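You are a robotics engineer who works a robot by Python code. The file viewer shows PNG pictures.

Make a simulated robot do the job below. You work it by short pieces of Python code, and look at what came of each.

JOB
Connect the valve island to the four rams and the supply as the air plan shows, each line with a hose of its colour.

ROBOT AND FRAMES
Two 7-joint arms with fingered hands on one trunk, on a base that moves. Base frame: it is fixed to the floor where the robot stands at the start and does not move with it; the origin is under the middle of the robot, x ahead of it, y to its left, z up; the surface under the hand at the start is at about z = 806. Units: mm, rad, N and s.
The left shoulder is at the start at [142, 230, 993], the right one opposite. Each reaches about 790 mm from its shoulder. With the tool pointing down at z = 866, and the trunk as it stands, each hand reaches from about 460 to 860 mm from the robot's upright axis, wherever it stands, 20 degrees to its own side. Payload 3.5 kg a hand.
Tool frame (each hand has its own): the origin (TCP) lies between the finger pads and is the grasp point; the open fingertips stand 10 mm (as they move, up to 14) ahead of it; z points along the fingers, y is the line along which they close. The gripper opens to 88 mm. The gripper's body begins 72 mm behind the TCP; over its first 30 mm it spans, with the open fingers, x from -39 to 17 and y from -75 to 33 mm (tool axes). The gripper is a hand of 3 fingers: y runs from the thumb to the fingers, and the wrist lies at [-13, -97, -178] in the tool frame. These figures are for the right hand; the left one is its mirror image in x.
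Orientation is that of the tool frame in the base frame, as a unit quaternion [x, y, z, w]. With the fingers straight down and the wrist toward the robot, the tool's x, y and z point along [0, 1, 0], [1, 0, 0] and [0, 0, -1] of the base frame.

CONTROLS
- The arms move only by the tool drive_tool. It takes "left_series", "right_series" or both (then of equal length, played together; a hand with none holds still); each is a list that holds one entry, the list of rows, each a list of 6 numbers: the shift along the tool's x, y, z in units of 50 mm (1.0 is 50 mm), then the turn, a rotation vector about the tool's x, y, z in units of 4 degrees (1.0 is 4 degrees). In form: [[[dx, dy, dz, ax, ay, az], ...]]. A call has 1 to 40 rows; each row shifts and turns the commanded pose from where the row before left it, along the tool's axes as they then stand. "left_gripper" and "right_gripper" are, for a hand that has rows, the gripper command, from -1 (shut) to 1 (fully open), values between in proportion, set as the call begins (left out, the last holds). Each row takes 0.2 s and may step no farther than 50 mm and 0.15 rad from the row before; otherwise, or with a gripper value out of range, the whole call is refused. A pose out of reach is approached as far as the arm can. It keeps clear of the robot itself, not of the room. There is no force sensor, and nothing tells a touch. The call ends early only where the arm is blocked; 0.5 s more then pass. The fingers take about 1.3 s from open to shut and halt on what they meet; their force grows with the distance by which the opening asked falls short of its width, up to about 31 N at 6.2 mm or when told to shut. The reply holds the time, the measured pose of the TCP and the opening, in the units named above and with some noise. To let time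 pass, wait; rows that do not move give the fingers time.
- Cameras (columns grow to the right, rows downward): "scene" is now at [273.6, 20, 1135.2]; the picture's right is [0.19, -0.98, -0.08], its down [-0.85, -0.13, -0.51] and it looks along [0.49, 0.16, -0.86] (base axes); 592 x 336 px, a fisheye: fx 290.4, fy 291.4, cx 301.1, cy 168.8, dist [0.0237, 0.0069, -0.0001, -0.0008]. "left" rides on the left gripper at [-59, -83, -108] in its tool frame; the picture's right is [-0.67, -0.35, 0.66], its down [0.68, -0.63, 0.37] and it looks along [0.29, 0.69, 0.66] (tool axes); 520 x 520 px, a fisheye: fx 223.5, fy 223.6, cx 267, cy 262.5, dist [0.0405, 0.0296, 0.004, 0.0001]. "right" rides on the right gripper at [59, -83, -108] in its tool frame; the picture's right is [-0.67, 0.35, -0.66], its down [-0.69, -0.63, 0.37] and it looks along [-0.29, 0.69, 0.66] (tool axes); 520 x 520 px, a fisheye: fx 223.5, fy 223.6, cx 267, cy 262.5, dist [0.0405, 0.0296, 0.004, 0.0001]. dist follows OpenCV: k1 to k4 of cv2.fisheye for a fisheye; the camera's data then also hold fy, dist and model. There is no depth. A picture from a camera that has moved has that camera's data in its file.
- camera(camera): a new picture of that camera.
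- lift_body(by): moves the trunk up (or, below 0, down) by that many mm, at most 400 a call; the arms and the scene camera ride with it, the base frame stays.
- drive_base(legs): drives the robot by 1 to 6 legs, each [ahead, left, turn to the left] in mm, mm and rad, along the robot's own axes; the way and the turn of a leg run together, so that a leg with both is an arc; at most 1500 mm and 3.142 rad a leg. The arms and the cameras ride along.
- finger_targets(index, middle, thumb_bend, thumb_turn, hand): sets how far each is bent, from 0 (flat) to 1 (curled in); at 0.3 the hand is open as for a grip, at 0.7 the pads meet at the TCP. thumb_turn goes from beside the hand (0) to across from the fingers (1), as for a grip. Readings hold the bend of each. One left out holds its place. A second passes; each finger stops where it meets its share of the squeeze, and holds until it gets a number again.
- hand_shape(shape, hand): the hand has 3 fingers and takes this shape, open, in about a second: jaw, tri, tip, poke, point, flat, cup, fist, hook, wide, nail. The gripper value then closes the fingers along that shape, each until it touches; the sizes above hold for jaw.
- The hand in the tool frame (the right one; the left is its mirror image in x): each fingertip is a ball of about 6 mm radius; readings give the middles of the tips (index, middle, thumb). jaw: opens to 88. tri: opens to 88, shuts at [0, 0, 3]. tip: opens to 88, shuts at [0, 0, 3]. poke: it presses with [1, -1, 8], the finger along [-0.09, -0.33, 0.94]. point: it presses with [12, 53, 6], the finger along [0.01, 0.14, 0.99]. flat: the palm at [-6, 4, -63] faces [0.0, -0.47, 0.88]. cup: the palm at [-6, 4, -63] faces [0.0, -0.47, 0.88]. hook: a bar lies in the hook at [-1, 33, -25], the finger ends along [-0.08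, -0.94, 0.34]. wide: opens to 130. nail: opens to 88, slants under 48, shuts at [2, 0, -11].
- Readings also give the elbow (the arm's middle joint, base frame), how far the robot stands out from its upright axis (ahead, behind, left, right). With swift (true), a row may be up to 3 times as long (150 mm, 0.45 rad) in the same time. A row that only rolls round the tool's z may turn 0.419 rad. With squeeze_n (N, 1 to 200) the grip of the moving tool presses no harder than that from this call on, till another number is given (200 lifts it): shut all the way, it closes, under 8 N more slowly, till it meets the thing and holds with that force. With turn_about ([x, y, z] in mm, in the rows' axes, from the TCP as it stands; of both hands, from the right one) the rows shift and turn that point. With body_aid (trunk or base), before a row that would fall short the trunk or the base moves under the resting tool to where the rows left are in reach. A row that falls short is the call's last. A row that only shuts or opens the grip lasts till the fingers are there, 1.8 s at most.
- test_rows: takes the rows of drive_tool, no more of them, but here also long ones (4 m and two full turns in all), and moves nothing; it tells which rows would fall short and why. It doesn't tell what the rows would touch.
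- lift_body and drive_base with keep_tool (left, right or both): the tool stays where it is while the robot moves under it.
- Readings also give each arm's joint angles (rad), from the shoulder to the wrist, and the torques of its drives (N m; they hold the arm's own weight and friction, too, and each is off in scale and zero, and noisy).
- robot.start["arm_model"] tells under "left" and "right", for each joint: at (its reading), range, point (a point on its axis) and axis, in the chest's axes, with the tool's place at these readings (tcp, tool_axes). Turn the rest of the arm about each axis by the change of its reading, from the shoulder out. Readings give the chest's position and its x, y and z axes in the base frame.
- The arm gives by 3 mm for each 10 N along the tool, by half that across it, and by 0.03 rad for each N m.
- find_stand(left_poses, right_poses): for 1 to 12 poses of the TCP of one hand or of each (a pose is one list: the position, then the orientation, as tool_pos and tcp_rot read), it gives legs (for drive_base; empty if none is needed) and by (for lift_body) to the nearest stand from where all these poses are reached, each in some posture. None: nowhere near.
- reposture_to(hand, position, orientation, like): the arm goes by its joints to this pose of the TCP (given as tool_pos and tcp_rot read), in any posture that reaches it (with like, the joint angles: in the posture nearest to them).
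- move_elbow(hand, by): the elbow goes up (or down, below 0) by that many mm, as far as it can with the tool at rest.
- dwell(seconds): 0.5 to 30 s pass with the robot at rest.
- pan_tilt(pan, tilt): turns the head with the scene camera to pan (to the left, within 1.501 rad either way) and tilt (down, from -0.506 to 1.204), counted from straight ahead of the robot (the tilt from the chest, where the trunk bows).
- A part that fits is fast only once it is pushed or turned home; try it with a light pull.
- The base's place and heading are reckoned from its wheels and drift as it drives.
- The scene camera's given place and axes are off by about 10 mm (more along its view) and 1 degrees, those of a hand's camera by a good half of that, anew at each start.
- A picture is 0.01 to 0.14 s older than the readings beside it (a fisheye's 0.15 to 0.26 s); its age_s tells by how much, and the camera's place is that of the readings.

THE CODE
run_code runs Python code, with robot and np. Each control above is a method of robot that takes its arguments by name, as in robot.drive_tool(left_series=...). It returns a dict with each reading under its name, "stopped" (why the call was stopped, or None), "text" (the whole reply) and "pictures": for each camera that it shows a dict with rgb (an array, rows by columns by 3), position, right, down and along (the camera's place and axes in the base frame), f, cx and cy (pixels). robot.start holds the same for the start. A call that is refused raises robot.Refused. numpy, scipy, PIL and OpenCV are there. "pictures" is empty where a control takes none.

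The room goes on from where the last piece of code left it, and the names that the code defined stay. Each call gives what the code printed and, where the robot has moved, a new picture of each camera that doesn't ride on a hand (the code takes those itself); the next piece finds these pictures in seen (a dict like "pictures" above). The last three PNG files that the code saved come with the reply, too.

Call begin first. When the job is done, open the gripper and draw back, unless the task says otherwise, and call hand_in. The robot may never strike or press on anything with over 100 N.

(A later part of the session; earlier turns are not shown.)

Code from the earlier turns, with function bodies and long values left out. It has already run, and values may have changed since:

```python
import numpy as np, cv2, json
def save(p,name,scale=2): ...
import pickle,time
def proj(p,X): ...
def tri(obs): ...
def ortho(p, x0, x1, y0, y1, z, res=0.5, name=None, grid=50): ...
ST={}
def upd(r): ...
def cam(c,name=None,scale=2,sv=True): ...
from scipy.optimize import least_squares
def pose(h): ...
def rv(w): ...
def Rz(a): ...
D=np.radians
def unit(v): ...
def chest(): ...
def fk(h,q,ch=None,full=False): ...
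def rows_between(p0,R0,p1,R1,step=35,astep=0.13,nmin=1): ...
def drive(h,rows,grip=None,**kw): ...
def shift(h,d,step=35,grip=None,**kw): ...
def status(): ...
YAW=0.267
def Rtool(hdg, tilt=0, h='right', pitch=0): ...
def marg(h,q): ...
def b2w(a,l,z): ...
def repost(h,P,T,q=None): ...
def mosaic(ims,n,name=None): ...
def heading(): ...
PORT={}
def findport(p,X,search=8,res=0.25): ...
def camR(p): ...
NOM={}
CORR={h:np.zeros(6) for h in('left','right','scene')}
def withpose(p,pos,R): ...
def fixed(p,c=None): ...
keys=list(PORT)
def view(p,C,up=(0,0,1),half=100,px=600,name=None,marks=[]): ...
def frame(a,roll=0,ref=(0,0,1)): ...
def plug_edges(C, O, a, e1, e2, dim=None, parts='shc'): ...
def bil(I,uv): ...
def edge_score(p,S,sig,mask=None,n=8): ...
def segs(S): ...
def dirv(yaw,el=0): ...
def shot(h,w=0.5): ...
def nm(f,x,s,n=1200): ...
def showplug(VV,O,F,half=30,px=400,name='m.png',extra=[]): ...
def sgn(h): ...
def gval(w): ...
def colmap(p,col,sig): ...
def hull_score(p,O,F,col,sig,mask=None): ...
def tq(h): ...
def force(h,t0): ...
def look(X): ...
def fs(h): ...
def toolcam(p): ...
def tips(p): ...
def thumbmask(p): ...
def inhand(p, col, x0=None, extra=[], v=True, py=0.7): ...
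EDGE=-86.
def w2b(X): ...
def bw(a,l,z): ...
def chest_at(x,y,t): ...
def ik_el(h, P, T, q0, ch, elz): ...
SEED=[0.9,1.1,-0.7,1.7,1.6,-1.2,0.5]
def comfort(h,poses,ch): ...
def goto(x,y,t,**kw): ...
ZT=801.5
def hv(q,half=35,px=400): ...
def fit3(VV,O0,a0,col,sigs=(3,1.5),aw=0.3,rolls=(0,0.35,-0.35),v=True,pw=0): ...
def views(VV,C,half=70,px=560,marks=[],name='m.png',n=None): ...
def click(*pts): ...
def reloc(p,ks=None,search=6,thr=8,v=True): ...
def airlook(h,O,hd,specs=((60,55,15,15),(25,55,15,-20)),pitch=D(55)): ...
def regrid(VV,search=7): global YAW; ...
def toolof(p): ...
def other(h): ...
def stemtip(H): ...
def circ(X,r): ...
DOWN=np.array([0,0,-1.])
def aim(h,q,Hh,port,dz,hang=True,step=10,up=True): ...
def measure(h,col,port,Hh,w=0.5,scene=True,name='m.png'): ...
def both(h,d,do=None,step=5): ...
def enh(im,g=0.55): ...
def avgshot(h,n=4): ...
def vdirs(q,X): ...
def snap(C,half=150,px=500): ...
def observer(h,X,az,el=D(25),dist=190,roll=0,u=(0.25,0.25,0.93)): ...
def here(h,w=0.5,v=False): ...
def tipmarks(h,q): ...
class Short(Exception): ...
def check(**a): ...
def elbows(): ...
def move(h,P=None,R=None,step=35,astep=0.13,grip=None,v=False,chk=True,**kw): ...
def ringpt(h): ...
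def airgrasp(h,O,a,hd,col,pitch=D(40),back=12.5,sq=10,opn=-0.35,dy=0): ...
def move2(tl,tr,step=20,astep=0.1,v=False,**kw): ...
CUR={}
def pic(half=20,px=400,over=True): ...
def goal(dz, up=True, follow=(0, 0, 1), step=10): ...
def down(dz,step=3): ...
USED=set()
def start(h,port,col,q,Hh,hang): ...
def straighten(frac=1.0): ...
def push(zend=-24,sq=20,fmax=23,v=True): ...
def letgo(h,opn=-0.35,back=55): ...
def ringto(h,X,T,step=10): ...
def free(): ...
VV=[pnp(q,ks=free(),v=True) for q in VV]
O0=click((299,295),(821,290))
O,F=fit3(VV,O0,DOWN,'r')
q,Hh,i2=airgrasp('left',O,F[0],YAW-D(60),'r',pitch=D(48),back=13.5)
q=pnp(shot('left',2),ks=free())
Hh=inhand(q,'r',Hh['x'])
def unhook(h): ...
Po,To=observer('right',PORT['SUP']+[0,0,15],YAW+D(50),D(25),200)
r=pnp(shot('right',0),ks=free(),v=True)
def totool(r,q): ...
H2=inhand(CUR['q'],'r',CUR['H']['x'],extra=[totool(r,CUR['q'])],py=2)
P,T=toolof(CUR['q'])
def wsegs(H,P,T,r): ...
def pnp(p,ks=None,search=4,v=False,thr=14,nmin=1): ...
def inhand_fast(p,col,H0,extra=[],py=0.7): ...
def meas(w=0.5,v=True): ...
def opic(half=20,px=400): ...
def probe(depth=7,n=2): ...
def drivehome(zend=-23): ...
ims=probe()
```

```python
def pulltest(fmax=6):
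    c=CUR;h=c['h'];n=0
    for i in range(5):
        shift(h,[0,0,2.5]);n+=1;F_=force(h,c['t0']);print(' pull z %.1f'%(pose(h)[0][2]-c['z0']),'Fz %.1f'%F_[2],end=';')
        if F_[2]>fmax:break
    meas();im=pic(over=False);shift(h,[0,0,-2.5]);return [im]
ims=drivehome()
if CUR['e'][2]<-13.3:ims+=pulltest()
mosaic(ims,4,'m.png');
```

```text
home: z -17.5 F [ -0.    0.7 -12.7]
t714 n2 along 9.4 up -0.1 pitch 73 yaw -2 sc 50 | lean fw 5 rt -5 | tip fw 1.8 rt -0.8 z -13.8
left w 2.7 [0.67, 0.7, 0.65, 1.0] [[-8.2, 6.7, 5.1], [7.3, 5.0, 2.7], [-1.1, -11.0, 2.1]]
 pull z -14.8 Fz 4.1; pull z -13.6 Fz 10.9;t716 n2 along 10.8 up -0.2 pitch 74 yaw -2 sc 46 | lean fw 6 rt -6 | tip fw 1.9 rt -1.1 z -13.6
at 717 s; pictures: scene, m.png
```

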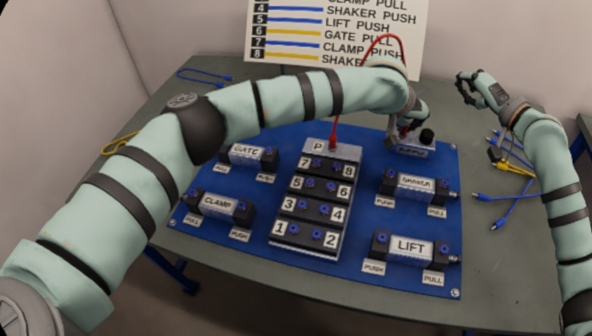

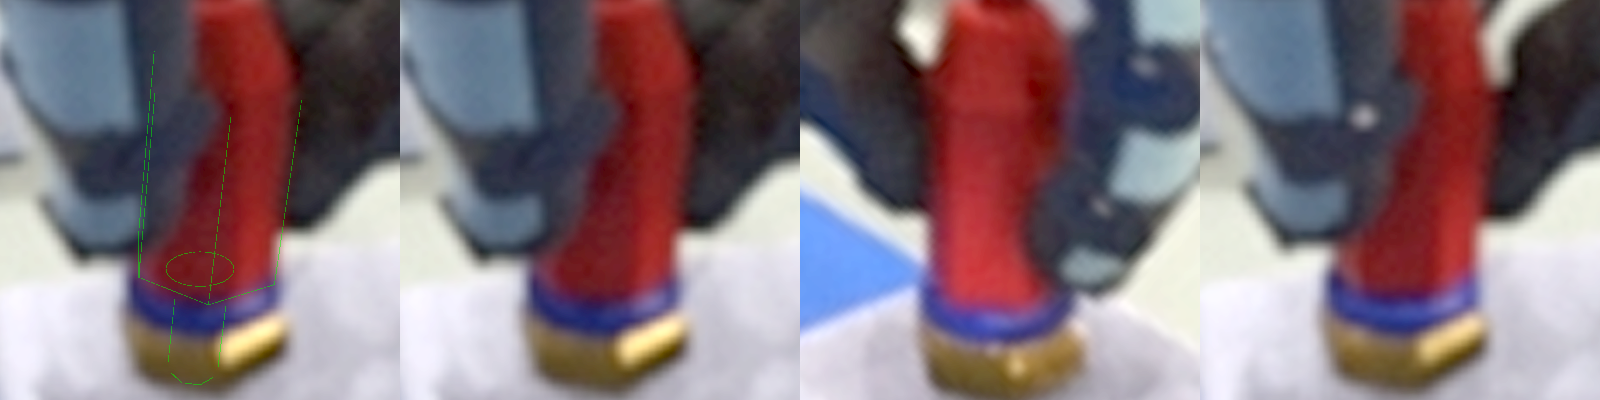

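```python
letgo('left');USED.add('SUP')
shift('right',Rz(YAW)@[-100,-80,90],step=20)
shift('left',Rz(YAW)@[-120,0,70],step=20)
def park(h,z=1080):
    s=1 if h=='left' else -1
    move(h,b2w(400,s*260,z),Rtool(heading()-s*0.5,0,h,D(-20)))
park('left');park('right')
upd(robot.pan_tilt(pan=0,tilt=0.5))
s=shot('scene',1);save(s,'s.png',2.4);status()
pickle.dump(dict(PORT=PORT,CORR=CORR,NOM=NOM,YAW=YAW),open('cal.pkl','wb'))
```

```text
LOW ELBOW right [413.5, -471.8, 921.9]
LOW ELBOW right [413.5, -471.8, 921.9]
clock 731.5; robot x, y, heading [31.9, -203.8, 0.266]; chest position [62.2, -196.3, 1105.4]; trunk travel left (down, up) [-183.0, 272.0]; stands out [443.0, 262.0, 566.0, 610.0]; 
left [350.9, 153.0, 1080.5] [0.774, 0.608, 0.107, 0.138] w 28.5 q [1.141, 2.299, -0.757, 2.501, 1.984, -0.417, 0.417] el [-70.9, 273.9, 1263.4]
right [485.3, -348.3, 1079.9] [0.386, 0.906, 0.162, 0.07] w 0.0 q [0.164, 1.454, 0.628, 2.463, 1.892, -1.335, 0.867] el [281.0, -694.6, 1080.0]
at 731 s; pictures: scene, s.png
```

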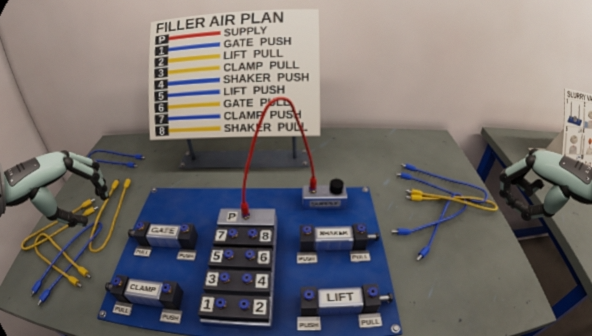

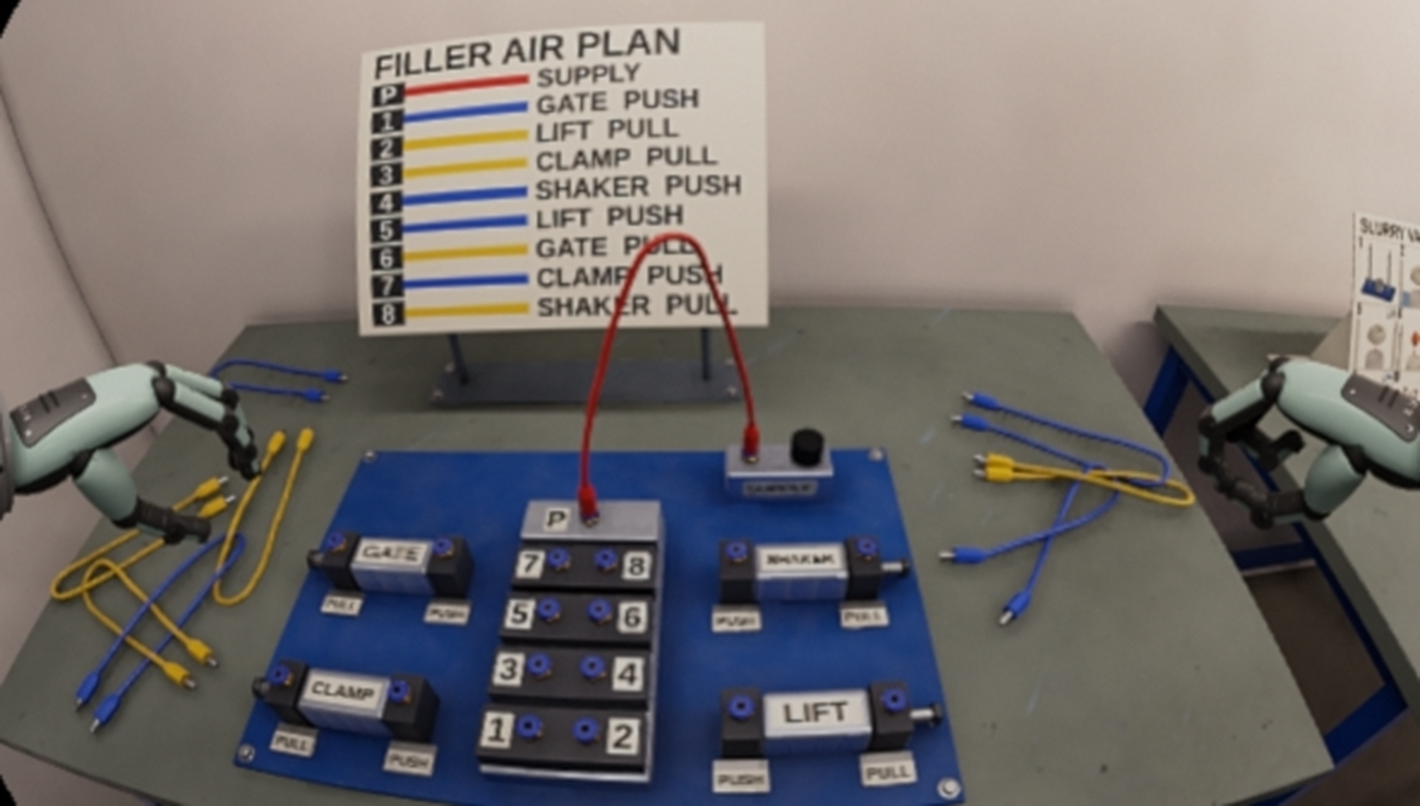

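```python
def standat(l,a=-392,hd=0,**kw):
    b=bw(a,l,0);goto(b[0],b[1],YAW+D(hd),**kw)
def hosesurvey(h,X,hd,half=60):
    VV=[]
    for off,T in(((70,0,75),Rtool(hd,0,h,D(-20))),((45,0,55),Rtool(hd,D(35),h,D(-10)))):
        move(h,np.array([X[0],X[1],ZT])+off[0]*dirv(hd)+[0,0,off[2]],T);VV.append(shot(h))
    return VV
def orthos(VV,X,half=70,res=0.25,z=None):
    ims=[ortho(q,X[0]-half,X[0]+half,X[1]-half,X[1]+half,z or ZT+3,res,grid=20) for q in VV];mosaic(ims,len(ims),'m.png')
standat(-600)
move('right',bw(200,-640,1000),Rtool(YAW+D(60),0))
VV=hosesurvey('right',[782,-543],D(85));look([780,-450,800]);orthos(VV,[785,-500],half=80,res=0.27);status()
```

```text
base [166.9, -652.4, 0.265] want [160.22, -656.29, 0.27]
Traceback (most recent call last):
  File "code99", line 13, in <module>
    VV=hosesurvey('right',[782,-543],D(85));look([780,-450,800]);orthos(VV,[785,-500],half=80,res=0.27);status()
  File "code99", line 7, in hosesurvey
    move(h,np.array([X[0],X[1],ZT])+off[0]*dirv(hd)+[0,0,off[2]],T);VV.append(shot(h))
    ~~~~^^^^^^^^^^^^^^^^^^^^^^^^^^^^^^^^^^^^^^^^^^^^^^^^^^^^^^^^^^^
  File "code83", line 16, in move
    if chk:check(**{h+'_series':[rows]})
           ~~~~~^^^^^^^^^^^^^^^^^^^^^^^^
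  File "code83", line 8, in check
    if not m or max(m)>2.5 or max(r_)>0.03:raise Short(t.split('\n')[0][:400])
                                           ^^^^^^^^^^^^^^^^^^^^^^^^^^^^^^^^^^^
Short: right hand would fall short: row 4, 5 (row 4: the arm is stretched; short by 6.0 mm and 0.122 rad; the last pose is in reach with the trunk moved by -150.0 mm; with body_aid the robot looks for a place from which the rows are in reach)
at 739 s; pictures: scene
```

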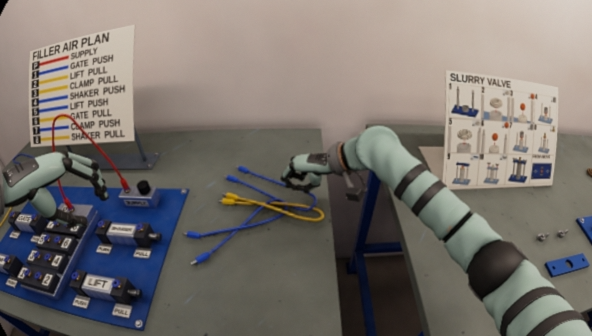

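```python
def plan_stand(h,poses,hs=(-30,-15,0,15,30),wd=0.3,dmin=300,v=True):
    x0,y0,t0=ST['robot x, y, heading'];P=np.mean([p for p,T in poses],0);C=[];s=sgn(h)
    cand=[(x0,y0,t0)];pb=w2b(P)
    for hd in hs:
        for da in(0,70,140):
            for dl in range(-400,401,100):
                b=bw(EDGE-dmin-abs(hd)*1.0-da,pb[1]+dl,0);cand.append((b[0],b[1],YAW+D(hd)))
    for x,y,t in cand:
        if np.hypot(x-P[0],y-P[1])>850:continue
        c,Q=comfort(h,poses,chest_at(x,y,t))
        if Q is not None:C.append((c+wd*(np.hypot(x-x0,y-y0)/1000+abs(t-t0)*0.4+0.3*abs(t-YAW)),c,(x,y,t),Q))
    C.sort(key=lambda c:c[0])
    if v:
        for c in C[:2]:print('%.2f %.2f'%c[:2],w2b(c[2])[:2],'hd %.0f'%np.degrees(c[2][2]-YAW),[np.round(q,1).tolist() for q in c[3]])
    return C[0][2] if C else None
def comfort(h,poses,ch):
    q=np.array(SEED);c=0;Q=[]
    for P,T in poses:
        q,e=ik_el(h,P,T,q,ch,max(1000,min(P[2]+200,1080)))
        if e>3e-3:return 99,None
        m=marg(h,q);c=max(c,np.sum(np.maximum(0,0.7-m)**2)*3+1.5*max(0,q[5]+0.6)**2+3*max(0,1.3-q[3])**2+max(0,960-fk(h,q,ch,True)[2][3][2])/60);Q.append(q)
    return c,Q
def hosesurvey(h,X,hd):
    VV=[]
    for off,T in(((60,0,75),Rtool(hd,0,h,D(-10))),((40,0,55),Rtool(hd,D(30),h,D(-10)))):
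        move(h,np.array([X[0],X[1],ZT])+off[0]*dirv(hd)+[0,0,off[2]],T);VV.append(shot(h))
    return VV
def pickposes(h,X,hd):
    return [(np.array([X[0],X[1],795.]),Rtool(hd,0)),(np.array([X[0],X[1],ZT+75])+60*dirv(hd),Rtool(hd,0,h,D(-10)))]
st=plan_stand('right',pickposes('right',[782,-543],D(85)))
move('right',b2w(520,-100,1020),Rtool(heading()+D(50),0,'right',D(-10)))
goto(*st)
VV=hosesurvey('right',[782,-543],D(85));look([780,-450,800]);orthos(VV,[785,-500],half=80,res=0.27);status()
```

```text
0.07 0.00 [-401.  -628.7] hd 15 [[1.1, 0.9, -0.9, 1.3, 1.8, -1.1, -0.2], [1.4, 1.0, -1.2, 1.3, 2.0, -0.8, -0.3]]
0.09 0.01 [-401.  -528.7] hd 15 [[0.9, 1.0, -0.6, 1.4, 1.9, -1.2, -0.4], [1.2, 1.2, -1.1, 1.4, 2.2, -0.9, -0.5]]
base [164.3, -689.8, 0.535] want [159.21, -686.37, 0.53]
clock 749.0; robot x, y, heading [164.3, -689.7, 0.534]; chest position [185.4, -673.9, 1106.0]; trunk travel left (down, up) [-184.0, 271.0]; stands out [700.0, 260.0, 566.0, 402.0]; 
left [371.9, -264.2, 1080.1] [0.687, 0.705, 0.126, 0.121] w 28.5 q [1.152, 2.306, -0.761, 2.508, 1.993, -0.417, 0.412] el [-64.5, -257.9, 1264.0]
right [784.9, -503.8, 855.2] [0.019, 0.963, 0.093, -0.253] w 0.0 q [1.222, 0.602, -0.525, 0.691, 2.32, -1.644, -0.276] el [634.8, -795.9, 1005.6]
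at 749 s; pictures: scene, m.png
```

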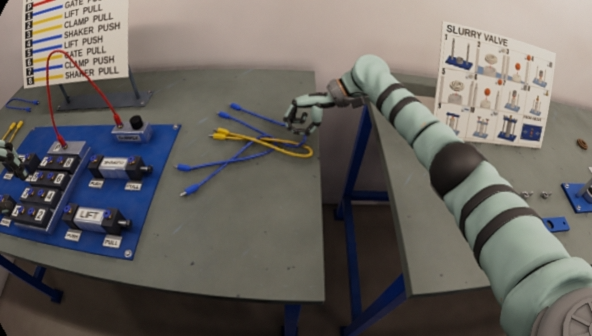

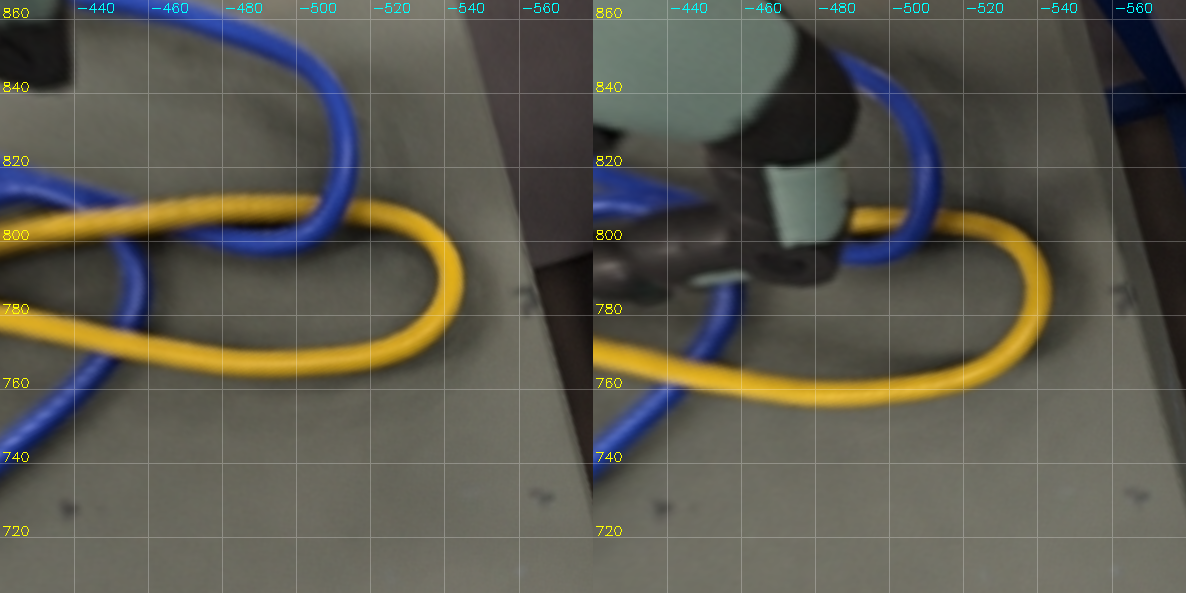

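```python
def oclick(VV,*pts,z=None):
    X,e=tri([(q,*proj(q,[p[0],p[1],z or ZT+3])) for q,p in zip(VV,pts)]);print('oclick',X,np.linalg.norm(e,axis=1));return X
A=oclick(VV,(789.5,-541.5),(785.5,-540));oclick(VV,(767,-493),(759,-486));
def hosepick(h,A,hd,opn=-0.56,zc=793.0):
    if ST[h+'_shape']!='nail':upd(robot.hand_shape(shape='nail',hand=h))
    Ta=Rtool(hd,0);Pa=np.array([A[0],A[1],zc])-Ta@[2*sgn(h),0,0]
    move(h,Pa+[0,0,55],Ta,grip=opn);move(h,Pa+[0,0,22],Ta,step=15);move(h,Pa+[0,0,10],Ta,step=6);t0=tq(h)
    move(h,Pa+[0,0,4],Ta,step=3);shift(h,(Pa-pose(h)[0])*[0.6,0.6,1],step=2)
    print('down',pose(h)[0]-Pa*[1,1,0],'F',force(h,t0))
    a0=shot(h,0);drive(h,[[0]*6],-1,squeeze_n=8);fs(h);a1=shot(h,0)
    shift(h,[0,0,32],step=8);fs(h);a2=shot(h)
    return [hv(q,45) for q in(a0,a1,a2)]
ims=hosepick('right',A,D(88));mosaic(ims,3,'m.png');
```

```text
oclick [ 784.9 -544.4  814.1] [0.3 0.3]
oclick [ 760.6 -504.3  825.5] [1.3 1.2]
down [ -1.   -0.6 794.1] F [-0.8 -1.3 -3.8]
right w 11.2 [0.74, 0.93, 0.5, 1.0] [[2.8, 9.1, -11.1], [-8.3, -3.3, -38.4], [1.9, -11.6, -11.8]]
right w 0.0 [0.77, 0.97, 0.54, 1.0] [[3.6, 1.4, -11.2], [-7.6, -3.5, -44.7], [0.6, -4.7, -13.3]]
at 757 s; pictures: scene, m.png
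```

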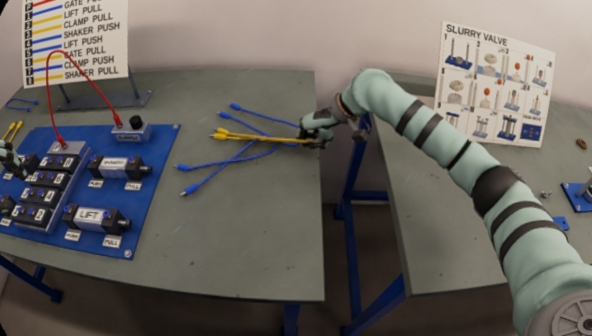

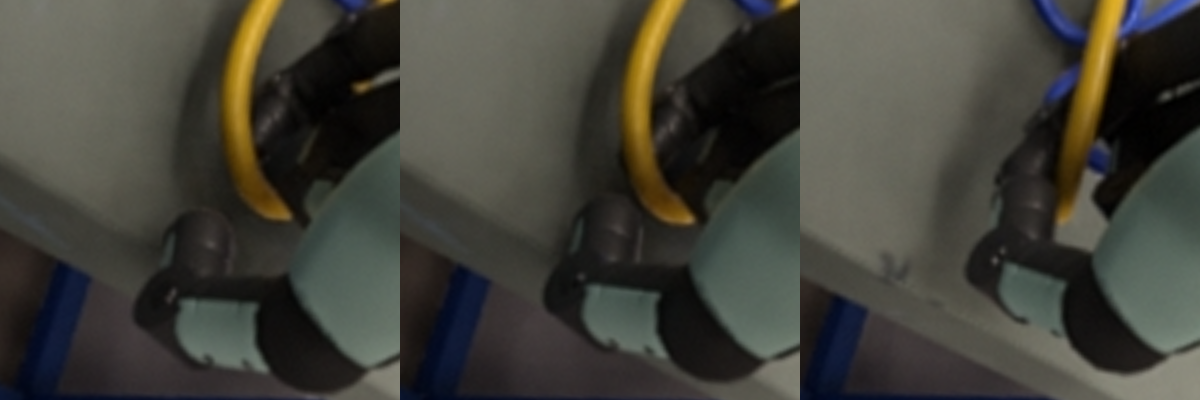

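```python
ims=[];C=np.array([770,-370,880.])
move('right',[780,-500,920],step=20);snap(C,170,550)
move('right',[765,-440,1000],Rtool(D(80),0,'right',D(-15)),step=20);snap(C,170,550)
move('right',[745,-390,1055],Rtool(D(75),0,'right',D(-25)),step=20);snap(C,170,550)
mosaic(ims,3,'m.png');
```

```text
at 763 s; pictures: scene, m.png
```

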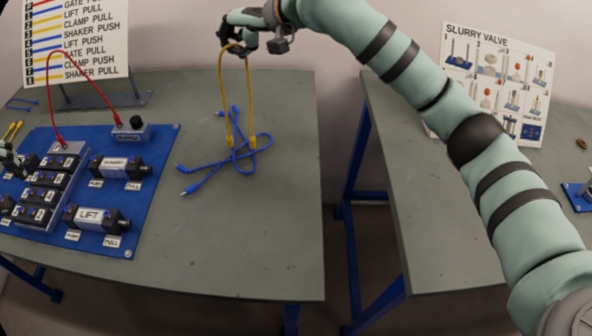

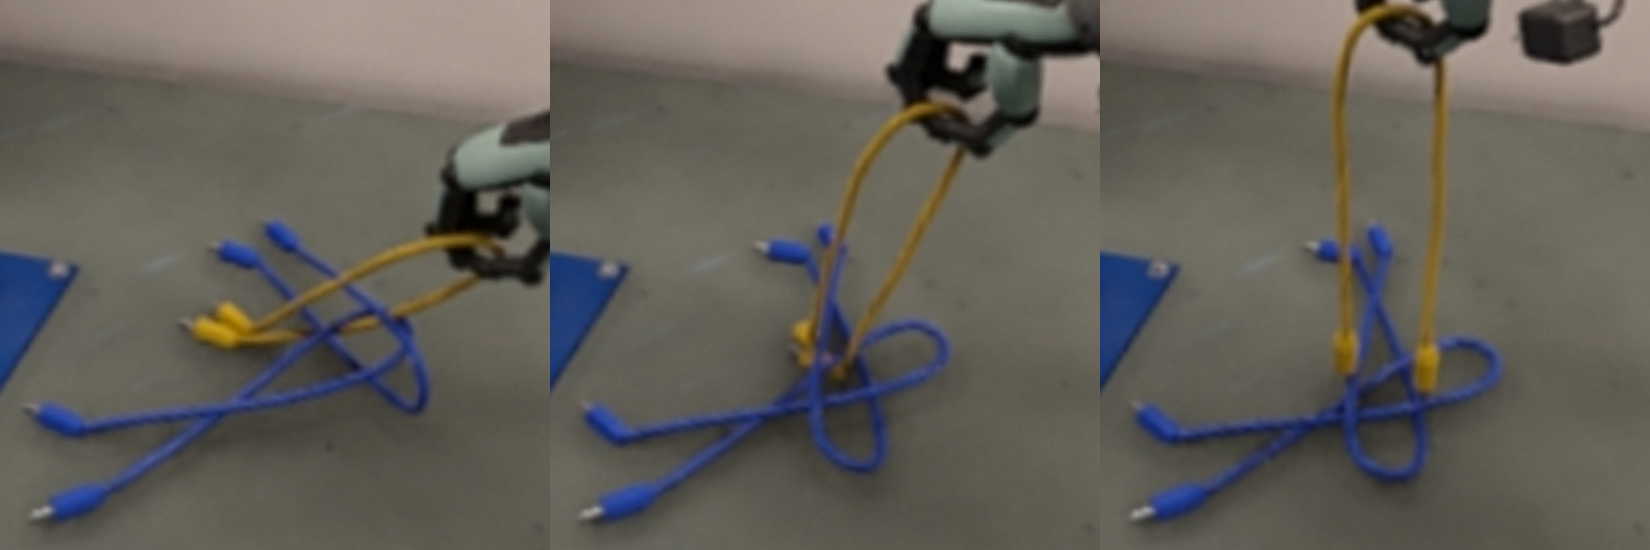

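```python
ims=[];C=np.array([600,-480,850.]);look(C)
Th=Rtool(D(100),0,'right',D(-35))
ringto('right',[720,-400,1110],pose('right')[1],step=20)
ringto('right',[600,-460,1100],Rtool(D(45),0,'right',D(-35)),step=20);snap(C,110,550)
ringto('right',[600,-460,1055],pose('right')[1],step=10);snap(C,110,550)
ringto('right',[600,-480,1030],pose('right')[1],step=10);snap(C,110,550)
ringto('right',[600,-480,1150],pose('right')[1],step=20)
mosaic(ims,3,'m.png');
```

```text
at 776 s; pictures: scene, m.png
```

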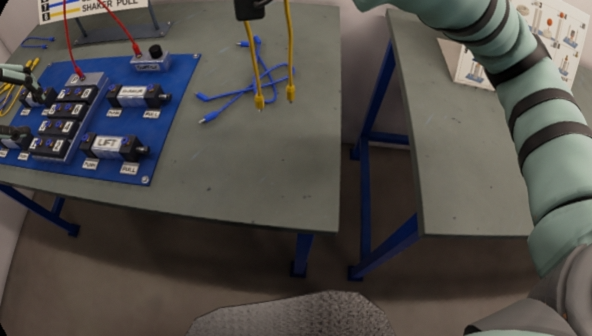

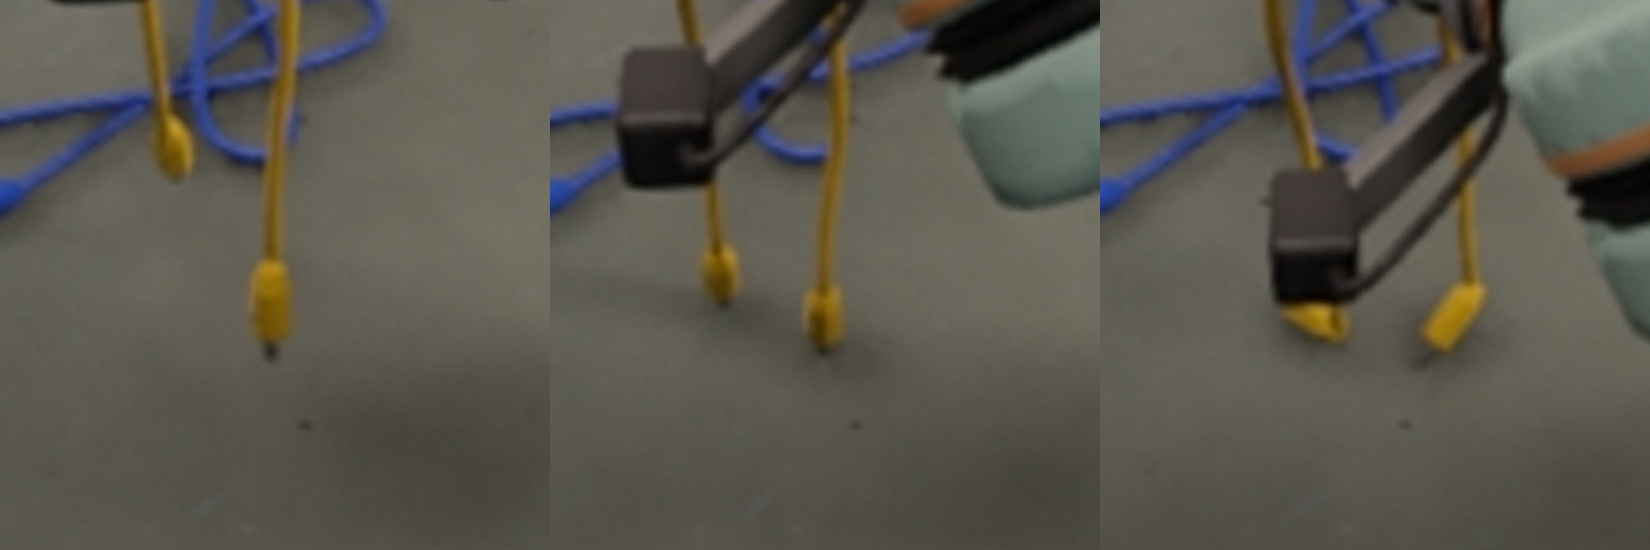

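```python
def hang_pose(h,hd=45,tilt=15,pitch=-35):return Rtool(YAW+sgn(h)*D(hd),D(tilt),h,D(pitch))
ringto('right',b2w(520,-120,1200),Rtool(heading()+D(45),D(15),'right',D(-35)),step=20)
standat(-170)
ringto('right',bw(135,-70,1200),hang_pose('right'),step=15);look(PORT['8'])
upd(robot.dwell(seconds=2))
Rg=ringpt('right')+[0,0,-255]+27*dirv(YAW+D(135))
if ST['left_shape']!='tri':upd(robot.hand_shape(shape='tri',hand='left'))
move('left',bw(0,30,1000),Rtool(YAW-D(65),D(-35),'left'))
VV=airlook('left',Rg,YAW-D(65),pitch=D(50));regrid(VV);VV=[pnp(q,v=True) for q in VV]
views(VV,Rg,half=70,px=500,marks=[Rg]);status()
```

```text
base [40.3, -239.2, 0.279] want [45.41, -241.9, 0.27]
Traceback (most recent call last):
  File "code104", line 9, in <module>
    move('left',bw(0,30,1000),Rtool(YAW-D(65),D(-35),'left'))
    ~~~~^^^^^^^^^^^^^^^^^^^^^^^^^^^^^^^^^^^^^^^^^^^^^^^^^^^^^
  File "code83", line 16, in move
    if chk:check(**{h+'_series':[rows]})
           ~~~~~^^^^^^^^^^^^^^^^^^^^^^^^
  File "code83", line 8, in check
    if not m or max(m)>2.5 or max(r_)>0.03:raise Short(t.split('\n')[0][:400])
                                           ^^^^^^^^^^^^^^^^^^^^^^^^^^^^^^^^^^^
Short: left hand would fall short: row 3, 4, 5, 6, 7 (row 3: joint 2, 4, 5 at its end (1 is at the shoulder); short by 16.0 mm and 0.122 rad; the last pose is in reach with the trunk moved by 50.0 mm; with body_aid the robot looks for a place from which the rows are in reach)
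at 791 s; pictures: scene
```

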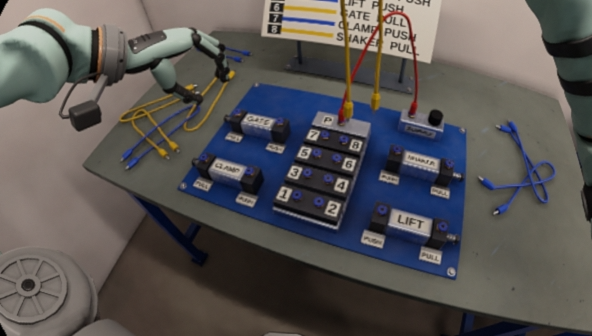

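```python
standat(-170,-440)
ringto('right',bw(135,-70,1200),hang_pose('right'),step=15)
def ready(h,P,T):
    try:move(h,P,T)
    except Short as e:
        q,err=ik_el(h,np.array(P,float),T,np.array(SEED),chest(),1100);print('repost',str(e)[:90],err);repost(h,P,T,q)
ready('left',bw(40,60,1030),Rtool(YAW-D(55),D(-25),'left'))
VV=airlook('left',Rg,YAW-D(65),pitch=D(50));regrid(VV);VV=[pnp(q,v=True) for q in VV]
views(VV,Rg,half=70,px=500,marks=[Rg]);status()
```

```text
base [2.0, -258.3, 0.273] want [-0.84, -254.71, 0.27]
regrid: too few
pnp: few 0
pnp: few 0
clock 801.5; robot x, y, heading [2.3, -258.2, 0.273]; chest position [28.9, -247.2, 1105.3]; trunk travel left (down, up) [-185.0, 270.0]; stands out [610.0, 260.0, 490.0, 313.0]; 
left [494.4, -50.5, 974.2] [0.924, 0.168, 0.339, -0.061] w 28.5 q [1.323, 1.023, -0.935, 2.122, 1.286, -1.143, 0.063] el [197.1, 235.0, 1074.3]
right [533.0, 7.5, 1187.4] [0.203, 0.925, 0.319, -0.045] w 0.0 q [1.566, 0.4, -0.459, 1.484, 1.393, -1.246, 0.721] el [441.2, -385.1, 1084.6]
at 802 s; pictures: scene, m.png
```

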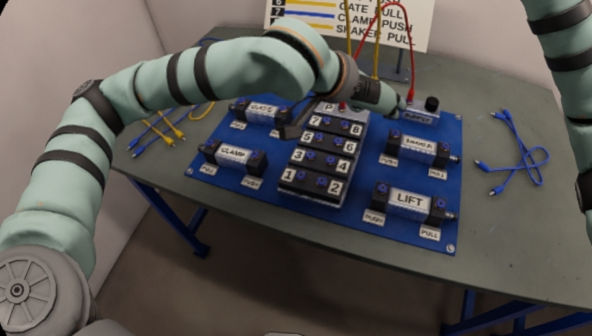

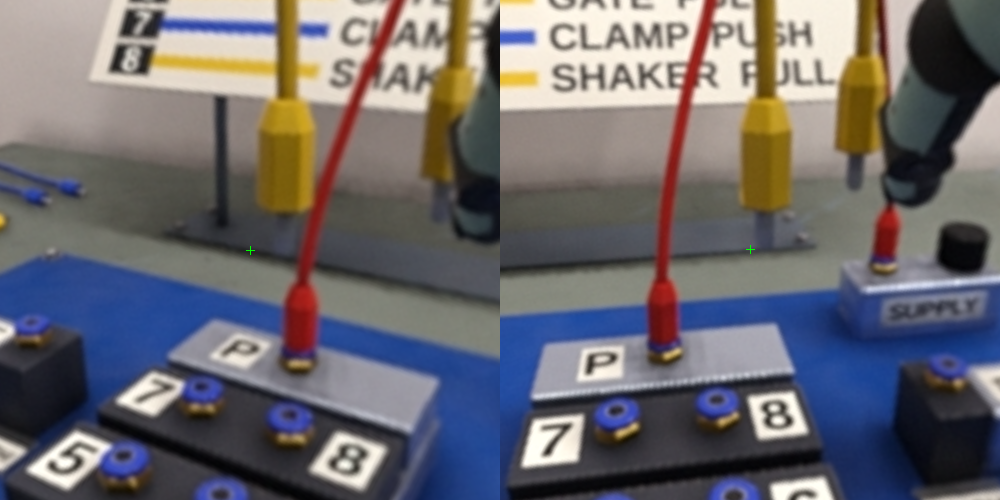

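```python
def regrid1(VV,search,fs_):
    global YAW
    O_=[(q,k,r[0],r[1],r[2]) for q in VV for k,r in reloc(q,free(),search=search,thr=16,v=False).items()]
    if len(O_)<2:print('regrid: too few');return
    c=np.mean([PORT[o[1]] for o in O_],0);m=np.median([o[4]-PORT[o[1]] for o in O_],0)
    def tf(x,X):return Rz(x[2]/300)@(X-c)+c+[x[0],x[1],0]
    s=least_squares(lambda x:np.r_[np.ravel([proj(o[0],tf(x,PORT[o[1]]))-o[2] for o in O_]),x[2]*0.25],np.r_[m[:2],0],loss='cauchy',f_scale=fs_)
    for k in keys:PORT[k]=tf(s.x,PORT[k])
    YAW+=s.x[2]/300;print('regrid',s.x,len(O_),'res %.2f'%np.median(np.abs(s.fun)))
def regrid(VV):regrid1(VV,19,2.0);regrid1(VV,5,0.8)
regrid(VV);VV=[pnp(q,v=True) for q in VV];views(VV,Rg,half=70,px=500,name=None)
def autofit(VV,Og,col,rad=40):
    # coarse 3D search for an upright plug, then the model fit
    F0=frame(DOWN,0.26,(1,0,0));best=[]
    g=np.arange(-rad,rad+1,4.);G=np.stack(np.meshgrid(g,g,np.arange(-40,41,4.),indexing='ij'),-1).reshape(-1,3)+Og
    sc=np.zeros(len(G))
    for q in VV:
        I=colmap(q,col,1.5);rt=vdirs(q,Og)[1]
        def at(d):return bil(I,proj(q,G+d))[:,0]
        ins=np.minimum.reduce([at(s*rt+[0,0,z]) for s in(-4,4) for z in(5,18)])
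        sc+=2*ins-0.7*at(np.array([0,0,-8.]))-0.5*(at(5*rt+[0,0,-7])+at(-5*rt+[0,0,-7]))/2-0.4*np.minimum(at(12*rt+[0,0,12]),at(-12*rt+[0,0,12]))-0.3*(at(7*rt+[0,0,38])+at(-7*rt+[0,0,38]))/2
    sc-=0.1*np.linalg.norm((G-Og)*[1,1,0.3],axis=1)/rad
    O0=G[sc.argmax()];print('coarse',O0,'%.2f'%sc.max())
    return fit3(VV,O0,DOWN,col,sigs=(2,1.2),aw=1.0)
O,F=autofit(VV,Rg,'y');print(w2b(O));click((283,208),(766,207));showplug(VV,O,F);
```

```text
regrid [ 9.2  0.4 -0.2] 19 res 0.47
regrid [-0.  -0.   0.1] 19 res 0.46
pnp ['3', '4', '5', '6', '7', '8', 'GS', 'SS', 'SL', 'LS', 'LL'] [-0.2 -0.9 -0.3 -1.5  0.3 -0.6] res [0.1 0.2 0.2 0.1 0.4 0.2 0.1 0.4 0.4 0.1 0.1]
pnp ['2', '3', '4', '5', '6', '7', '8', 'SS', 'LS'] [-0.  -0.1  0.4 -2.9  0.4 -0.1] res [0.2 0.1 0.  0.1 0.1 0.1 0.1 0.3 0.1]
coarse [514.1   6.  953.4] 2.51
fit3 [514.    7.1 956.1] a [0.01, 0.0, -1.0] score 28.2
[117.1 -53.    0. ]
click [511.5   6.2 955.6] [0.9 1. ]
at 802 s; pictures: m.png
```

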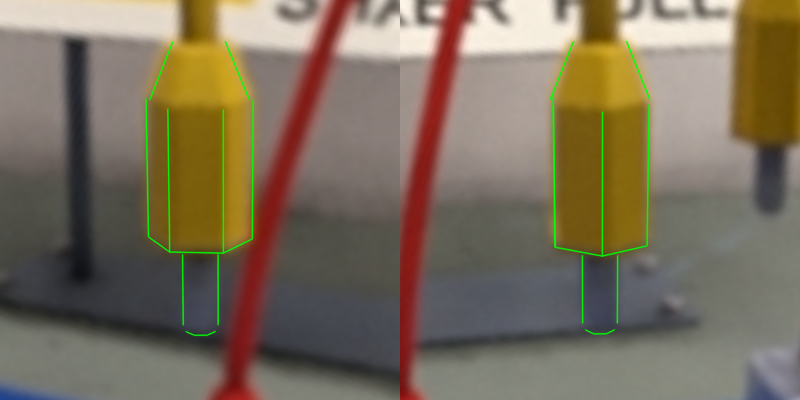

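```python
q,Hh,i2=airgrasp('left',O,F[0],YAW-D(65),'y',pitch=D(50),back=13.5)
assert Hh['sc']>15 and ST['left_grip_width']>2
start('left','8','y',q,Hh,True);meas()
goal(22,follow=(1,1,1),step=15);meas();CUR['far']=False
ims=probe();mosaic(i2[1:]+ims,4,'m.png');
```

```text
grasp err [-0.2  0.7  0.7] n 10
left w 6.5 [0.67, 0.69, 0.64, 1.0] [[-7.7, 8.1, 4.4], [6.1, 6.7, 3.1], [0.9, -12.7, 1.2]]
inhand along 11.1 up 0.5 y 0.0 pitch 65.6 yaw -6.2 roll 20 score 20.4 tip [-14.   -4.8  25.3] w 6.4
t810 n11 along 10.6 up 0.7 pitch 67 yaw -5 sc 20 | lean fw 12 rt -13 | tip fw -28.5 rt 9.5 z 81.9
t813 n9 along 10.8 up 0.8 pitch 70 yaw -6 sc 26 | lean fw 1 rt -3 | tip fw -0.6 rt -0.9 z 22.2
t814 n9 along 10.5 up 1.0 pitch 76 yaw -1 sc 23 | lean fw 8 rt -1 | tip fw 2.8 rt -0.5 z 4.7
t815 n9 along 10.8 up 0.8 pitch 78 yaw 0 sc 21 | lean fw 10 rt -1 | tip fw 1.2 rt 0.1 z 3.8
t818 n8 along 9.2 up 0.5 pitch 76 yaw -5 sc 21 | lean fw 5 rt -3 | tip fw -1.5 rt -0.4 z 0.8
probe: hand z -1.7 F [  0.2  -1.  -13. ] depth if on top 1.4
at 818 s; pictures: scene, m.png
```

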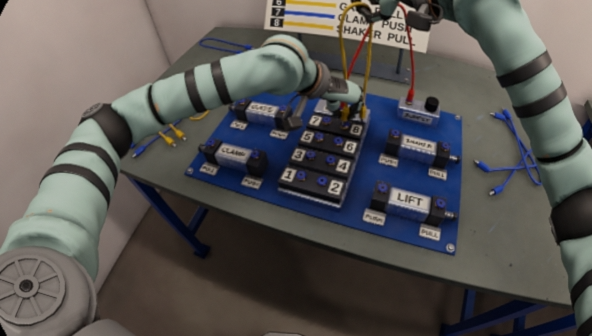

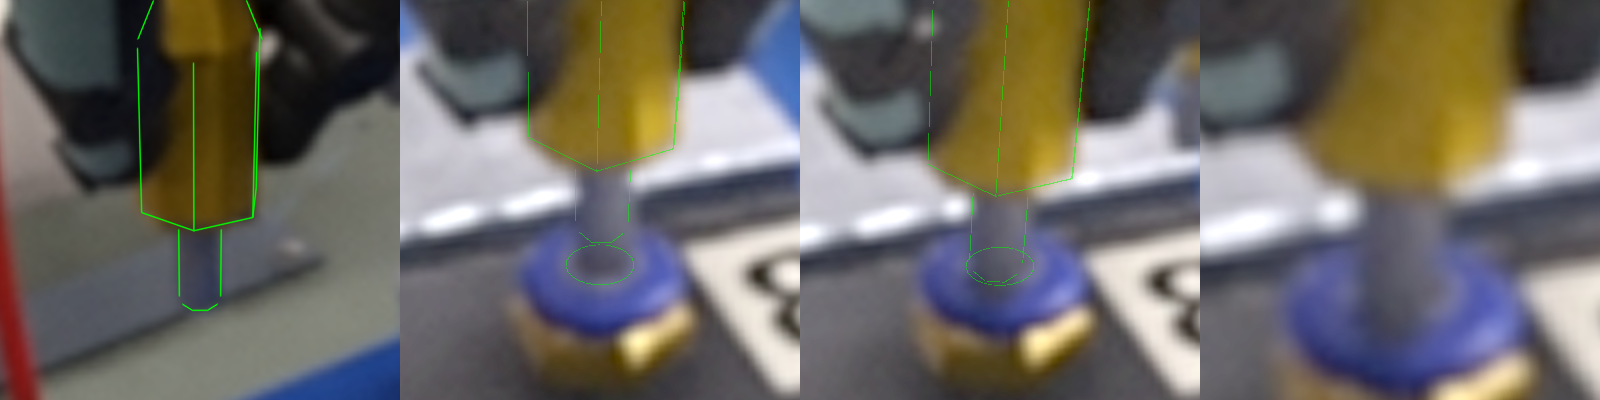

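```python
def retry(dfw,drt=0,depth=7):
    c=CUR;h=c['h'];down(c['zc']-2.5,step=10);shift(h,dfw*c['fw']+drt*c['rt']);c['t0']=tq(h)
    down(2.5+depth);c['zc']=-depth;meas();c['hz']=pose(h)[0][2]-c['z0']
    print('probe: hand z %.1f'%c['hz'],'F',force(h,c['t0']))
    return [pic(),pic(14,over=False)]+([opic(14)] if c.get('obs') else [])
ims=retry(2.3,0.3);mosaic(ims,2,'m.png');
```

```text
t822 n9 along 7.5 up 1.4 pitch 83 yaw -3 sc 21 | lean fw 11 rt -8 | tip fw 2.5 rt -3.3 z 2.0
probe: hand z -2.6 F [ -0.7  -0.5 -10.3]
at 822 s; pictures: scene, m.png
```

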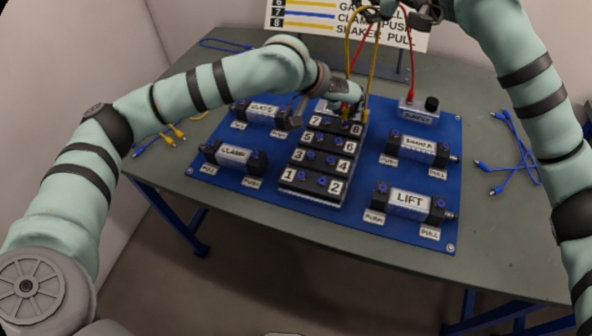

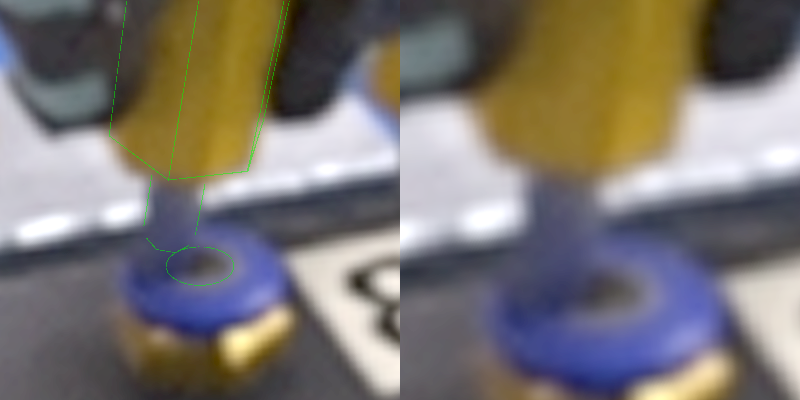

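```python
YAW0=D(-2.5)
def inhand_fast(p,col,H0,extra=[],py=0.7):
    h=p['cam'];s=sgn(h);q=toolcam(p);q['mask']=thumbmask(p);tp=tips(p);mid=(tp[0]+tp[2])/2
    def un(x):
        al=x[3]/15;a0=np.array([s*np.cos(al),0,np.sin(al)]);up=np.array([s*np.sin(al),0,-np.cos(al)])
        a=unit(a0+np.array([0,x[4]/15,0]));return mid+x[1]*up+np.array([0,x[2],0])+x[0]*a,frame(a,x[5]/8,up)
    x0=H0['x']
    def mkf(sig):
        def f(x):
            O,F=un(x);sc=0
            for k in [q]+extra:
                m=k.get('mask');S=plug_edges(k['position'],O,*F,parts='h');S2=plug_edges(k['position'],O,*F,parts='s')
                sc+=hull_score(k,O,F,col,sig,m)+0.7*edge_score(k,S,sig,m)+0.6*edge_score(k,S2,sig,m)
            return -sc+0.3*(x[2]/py)**2+0.3*((x[4]-15*YAW0)/(1.5 if extra else 0.3))**2+0.3*((x[1]+0.5)/4)**2
        return f
    x=nm(mkf(1.2),x0.copy(),1.0,130);f=mkf(0.6);x=nm(f,x,0.6,240);O,F=un(x)
    return dict(O=O,F=F,x=x,sc=-f(x))
def probe(depth=4.5,n=3):
    c=CUR;h=c['h']
    def err():
        el=c['el'];return c['e']@c['fw']+c['d']*np.cos(el),c['e']@c['rt'],c['e'][2]-c['d']*np.sin(el)
    for i in range(n):
        ef,er,ez=err();P,T=toolof(c['q']);lean=np.degrees(np.arccos(-(T@c['H']['F'][0])[2]))
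        if abs(ef)<1.6 and abs(er)<1.3 and 1<ez<6 and lean<6:break
        goal(3.5,up=lean>3);meas()
    ef,er,ez=err()
    im=[pic()];c['t0']=tq(h);z0=pose(h)[0][2];c['z0']=z0-ez
    e=-(ef*c['fw']+er*c['rt']);e=e if np.linalg.norm(e)>0.4 else 0*e
    P0,T0=pose(h);rows=rows_between(P0,T0,P0+e+[0,0,-(ez-1.5)],T0)+[[0.]*6]+rows_between(P0,T0,P0+[0,0,-(depth+1.5)],T0,step=2.2)
    drive(h,rows);c['zc']=-depth;c['hz']=pose(h)[0][2]-c['z0'];F_=force(h,c['t0']);meas(0.0 if False else 0.5)
    print('probe: hand z %.1f'%c['hz'],'F',F_)
    return im+[pic(),pic(14,over=False)]+([opic(14)] if c.get('obs') else [])
def liftoff():
    c=CUR;shift(c['h'],[0,0,5-c['zc']],step=10);meas()
shift('right',[0,0,12]);liftoff();ims=probe();mosaic(ims,3,'m.png');
```

```text
t826 n8 along 7.4 up 1.5 pitch 84 yaw -3 sc 24 | lean fw 11 rt -8 | tip fw 2.6 rt -4.1 z 8.8
t828 n8 along 8.6 up 2.6 pitch 78 yaw -3 sc 23 | lean fw -3 rt 5 | tip fw -1.3 rt 3.2 z 3.4
t830 n8 along 9.5 up 2.2 pitch 84 yaw -3 sc 21 | lean fw 4 rt -5 | tip fw 2.3 rt -2.7 z 3.0
t832 n8 along 9.5 up 1.3 pitch 83 yaw -3 sc 22 | lean fw -0 rt 0 | tip fw 0.4 rt 0.1 z 2.3
t835 n8 along 9.0 up 2.6 pitch 81 yaw -3 sc 22 | lean fw -2 rt 2 | tip fw -0.5 rt 1.0 z -0.5
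probe: hand z -2.0 F [ 2.8 -1.3 -6.3]
at 835 s; pictures: scene, m.png
```

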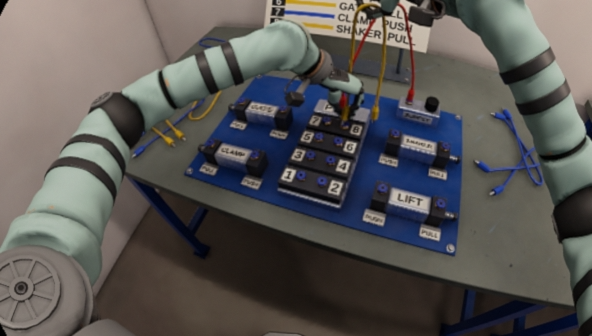

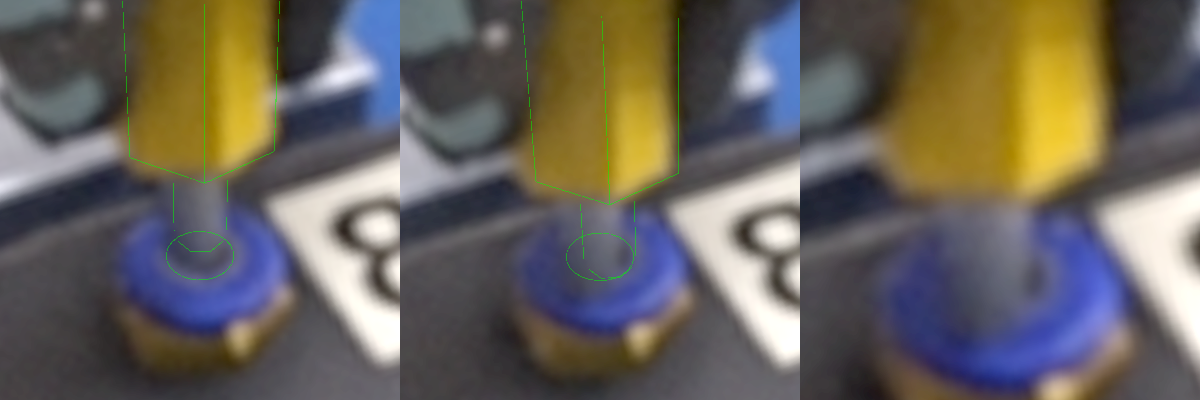

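```python
c=CUR;shift('left',[0,0,16],step=10)
def spnp(s):
    R={}
    for k in free():
        r=findport(s,PORT[k],5)
        if r and r[1]>1.5:R[k]=r
    if len(R)<3:print('spnp few');return s
    X=np.array([PORT[k] for k in R]);U=np.array([R[k][0] for k in R]);R0=camR(s)
    def mkp(x):return withpose(s,s['position']+x[:3],R0@rv(x[3:]/1000))
    o=least_squares(lambda x:np.r_[(proj(mkp(x),X)-U).ravel(),0.3*x[:3]/2,0.3*x[3:]/3],np.zeros(6),loss='cauchy',f_scale=0.4)
    q=mkp(o.x);print('spnp',list(R),o.x,np.round(np.linalg.norm(proj(q,X)-U,axis=1),1));return q
q=pnp(avgshot('left',3));s=avgshot('scene',4);s=spnp(s)
P,T=toolof(q);X=PORT['8']
Hs=[]
for y0 in(-2.5,-8,-14):
    YAW0=D(y0);k=inhand_fast(q,'y',c['H']);Hs.append(k);print(np.round(k['x'],1),k['sc'],P+T@stemtip(k)-X)
YAW0=D(-2.5)
def ws(H,r):return segs(plug_edges(r['position'],P+T@H['O'],*[T@f for f in H['F']],parts='sh'))
mosaic([view(r,X+[0,0,18],half=22,px=400,marks=ws(k,r)+[circ(X,3.5)]) for r in(q,s) for k in Hs],3,'m.png');
```

```text
spnp ['1', '2', '3', '4', 'CL', 'SS', 'SL', 'LS', 'LL'] [ 1.2 -0.9  0.3 -1.2 -1.3 -1. ] [0.1 0.1 0.1 0.1 0.2 0.2 0.4 0.2 0.2]
[ 9.1  2.1 -0.2 22.1 -0.8  3. ] 22.607509413297482 [-1.2  0.4 12.2]
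[ 9.3  2.   0.  21.2 -2.1  3.8] 23.329141443950885 [-3.4  0.8 12.2]
[ 9.4  2.   0.  20.  -3.7  3.6] 23.11604998304199 [-6.5  1.4 12.8]
at 839 s; pictures: scene, m.png
```

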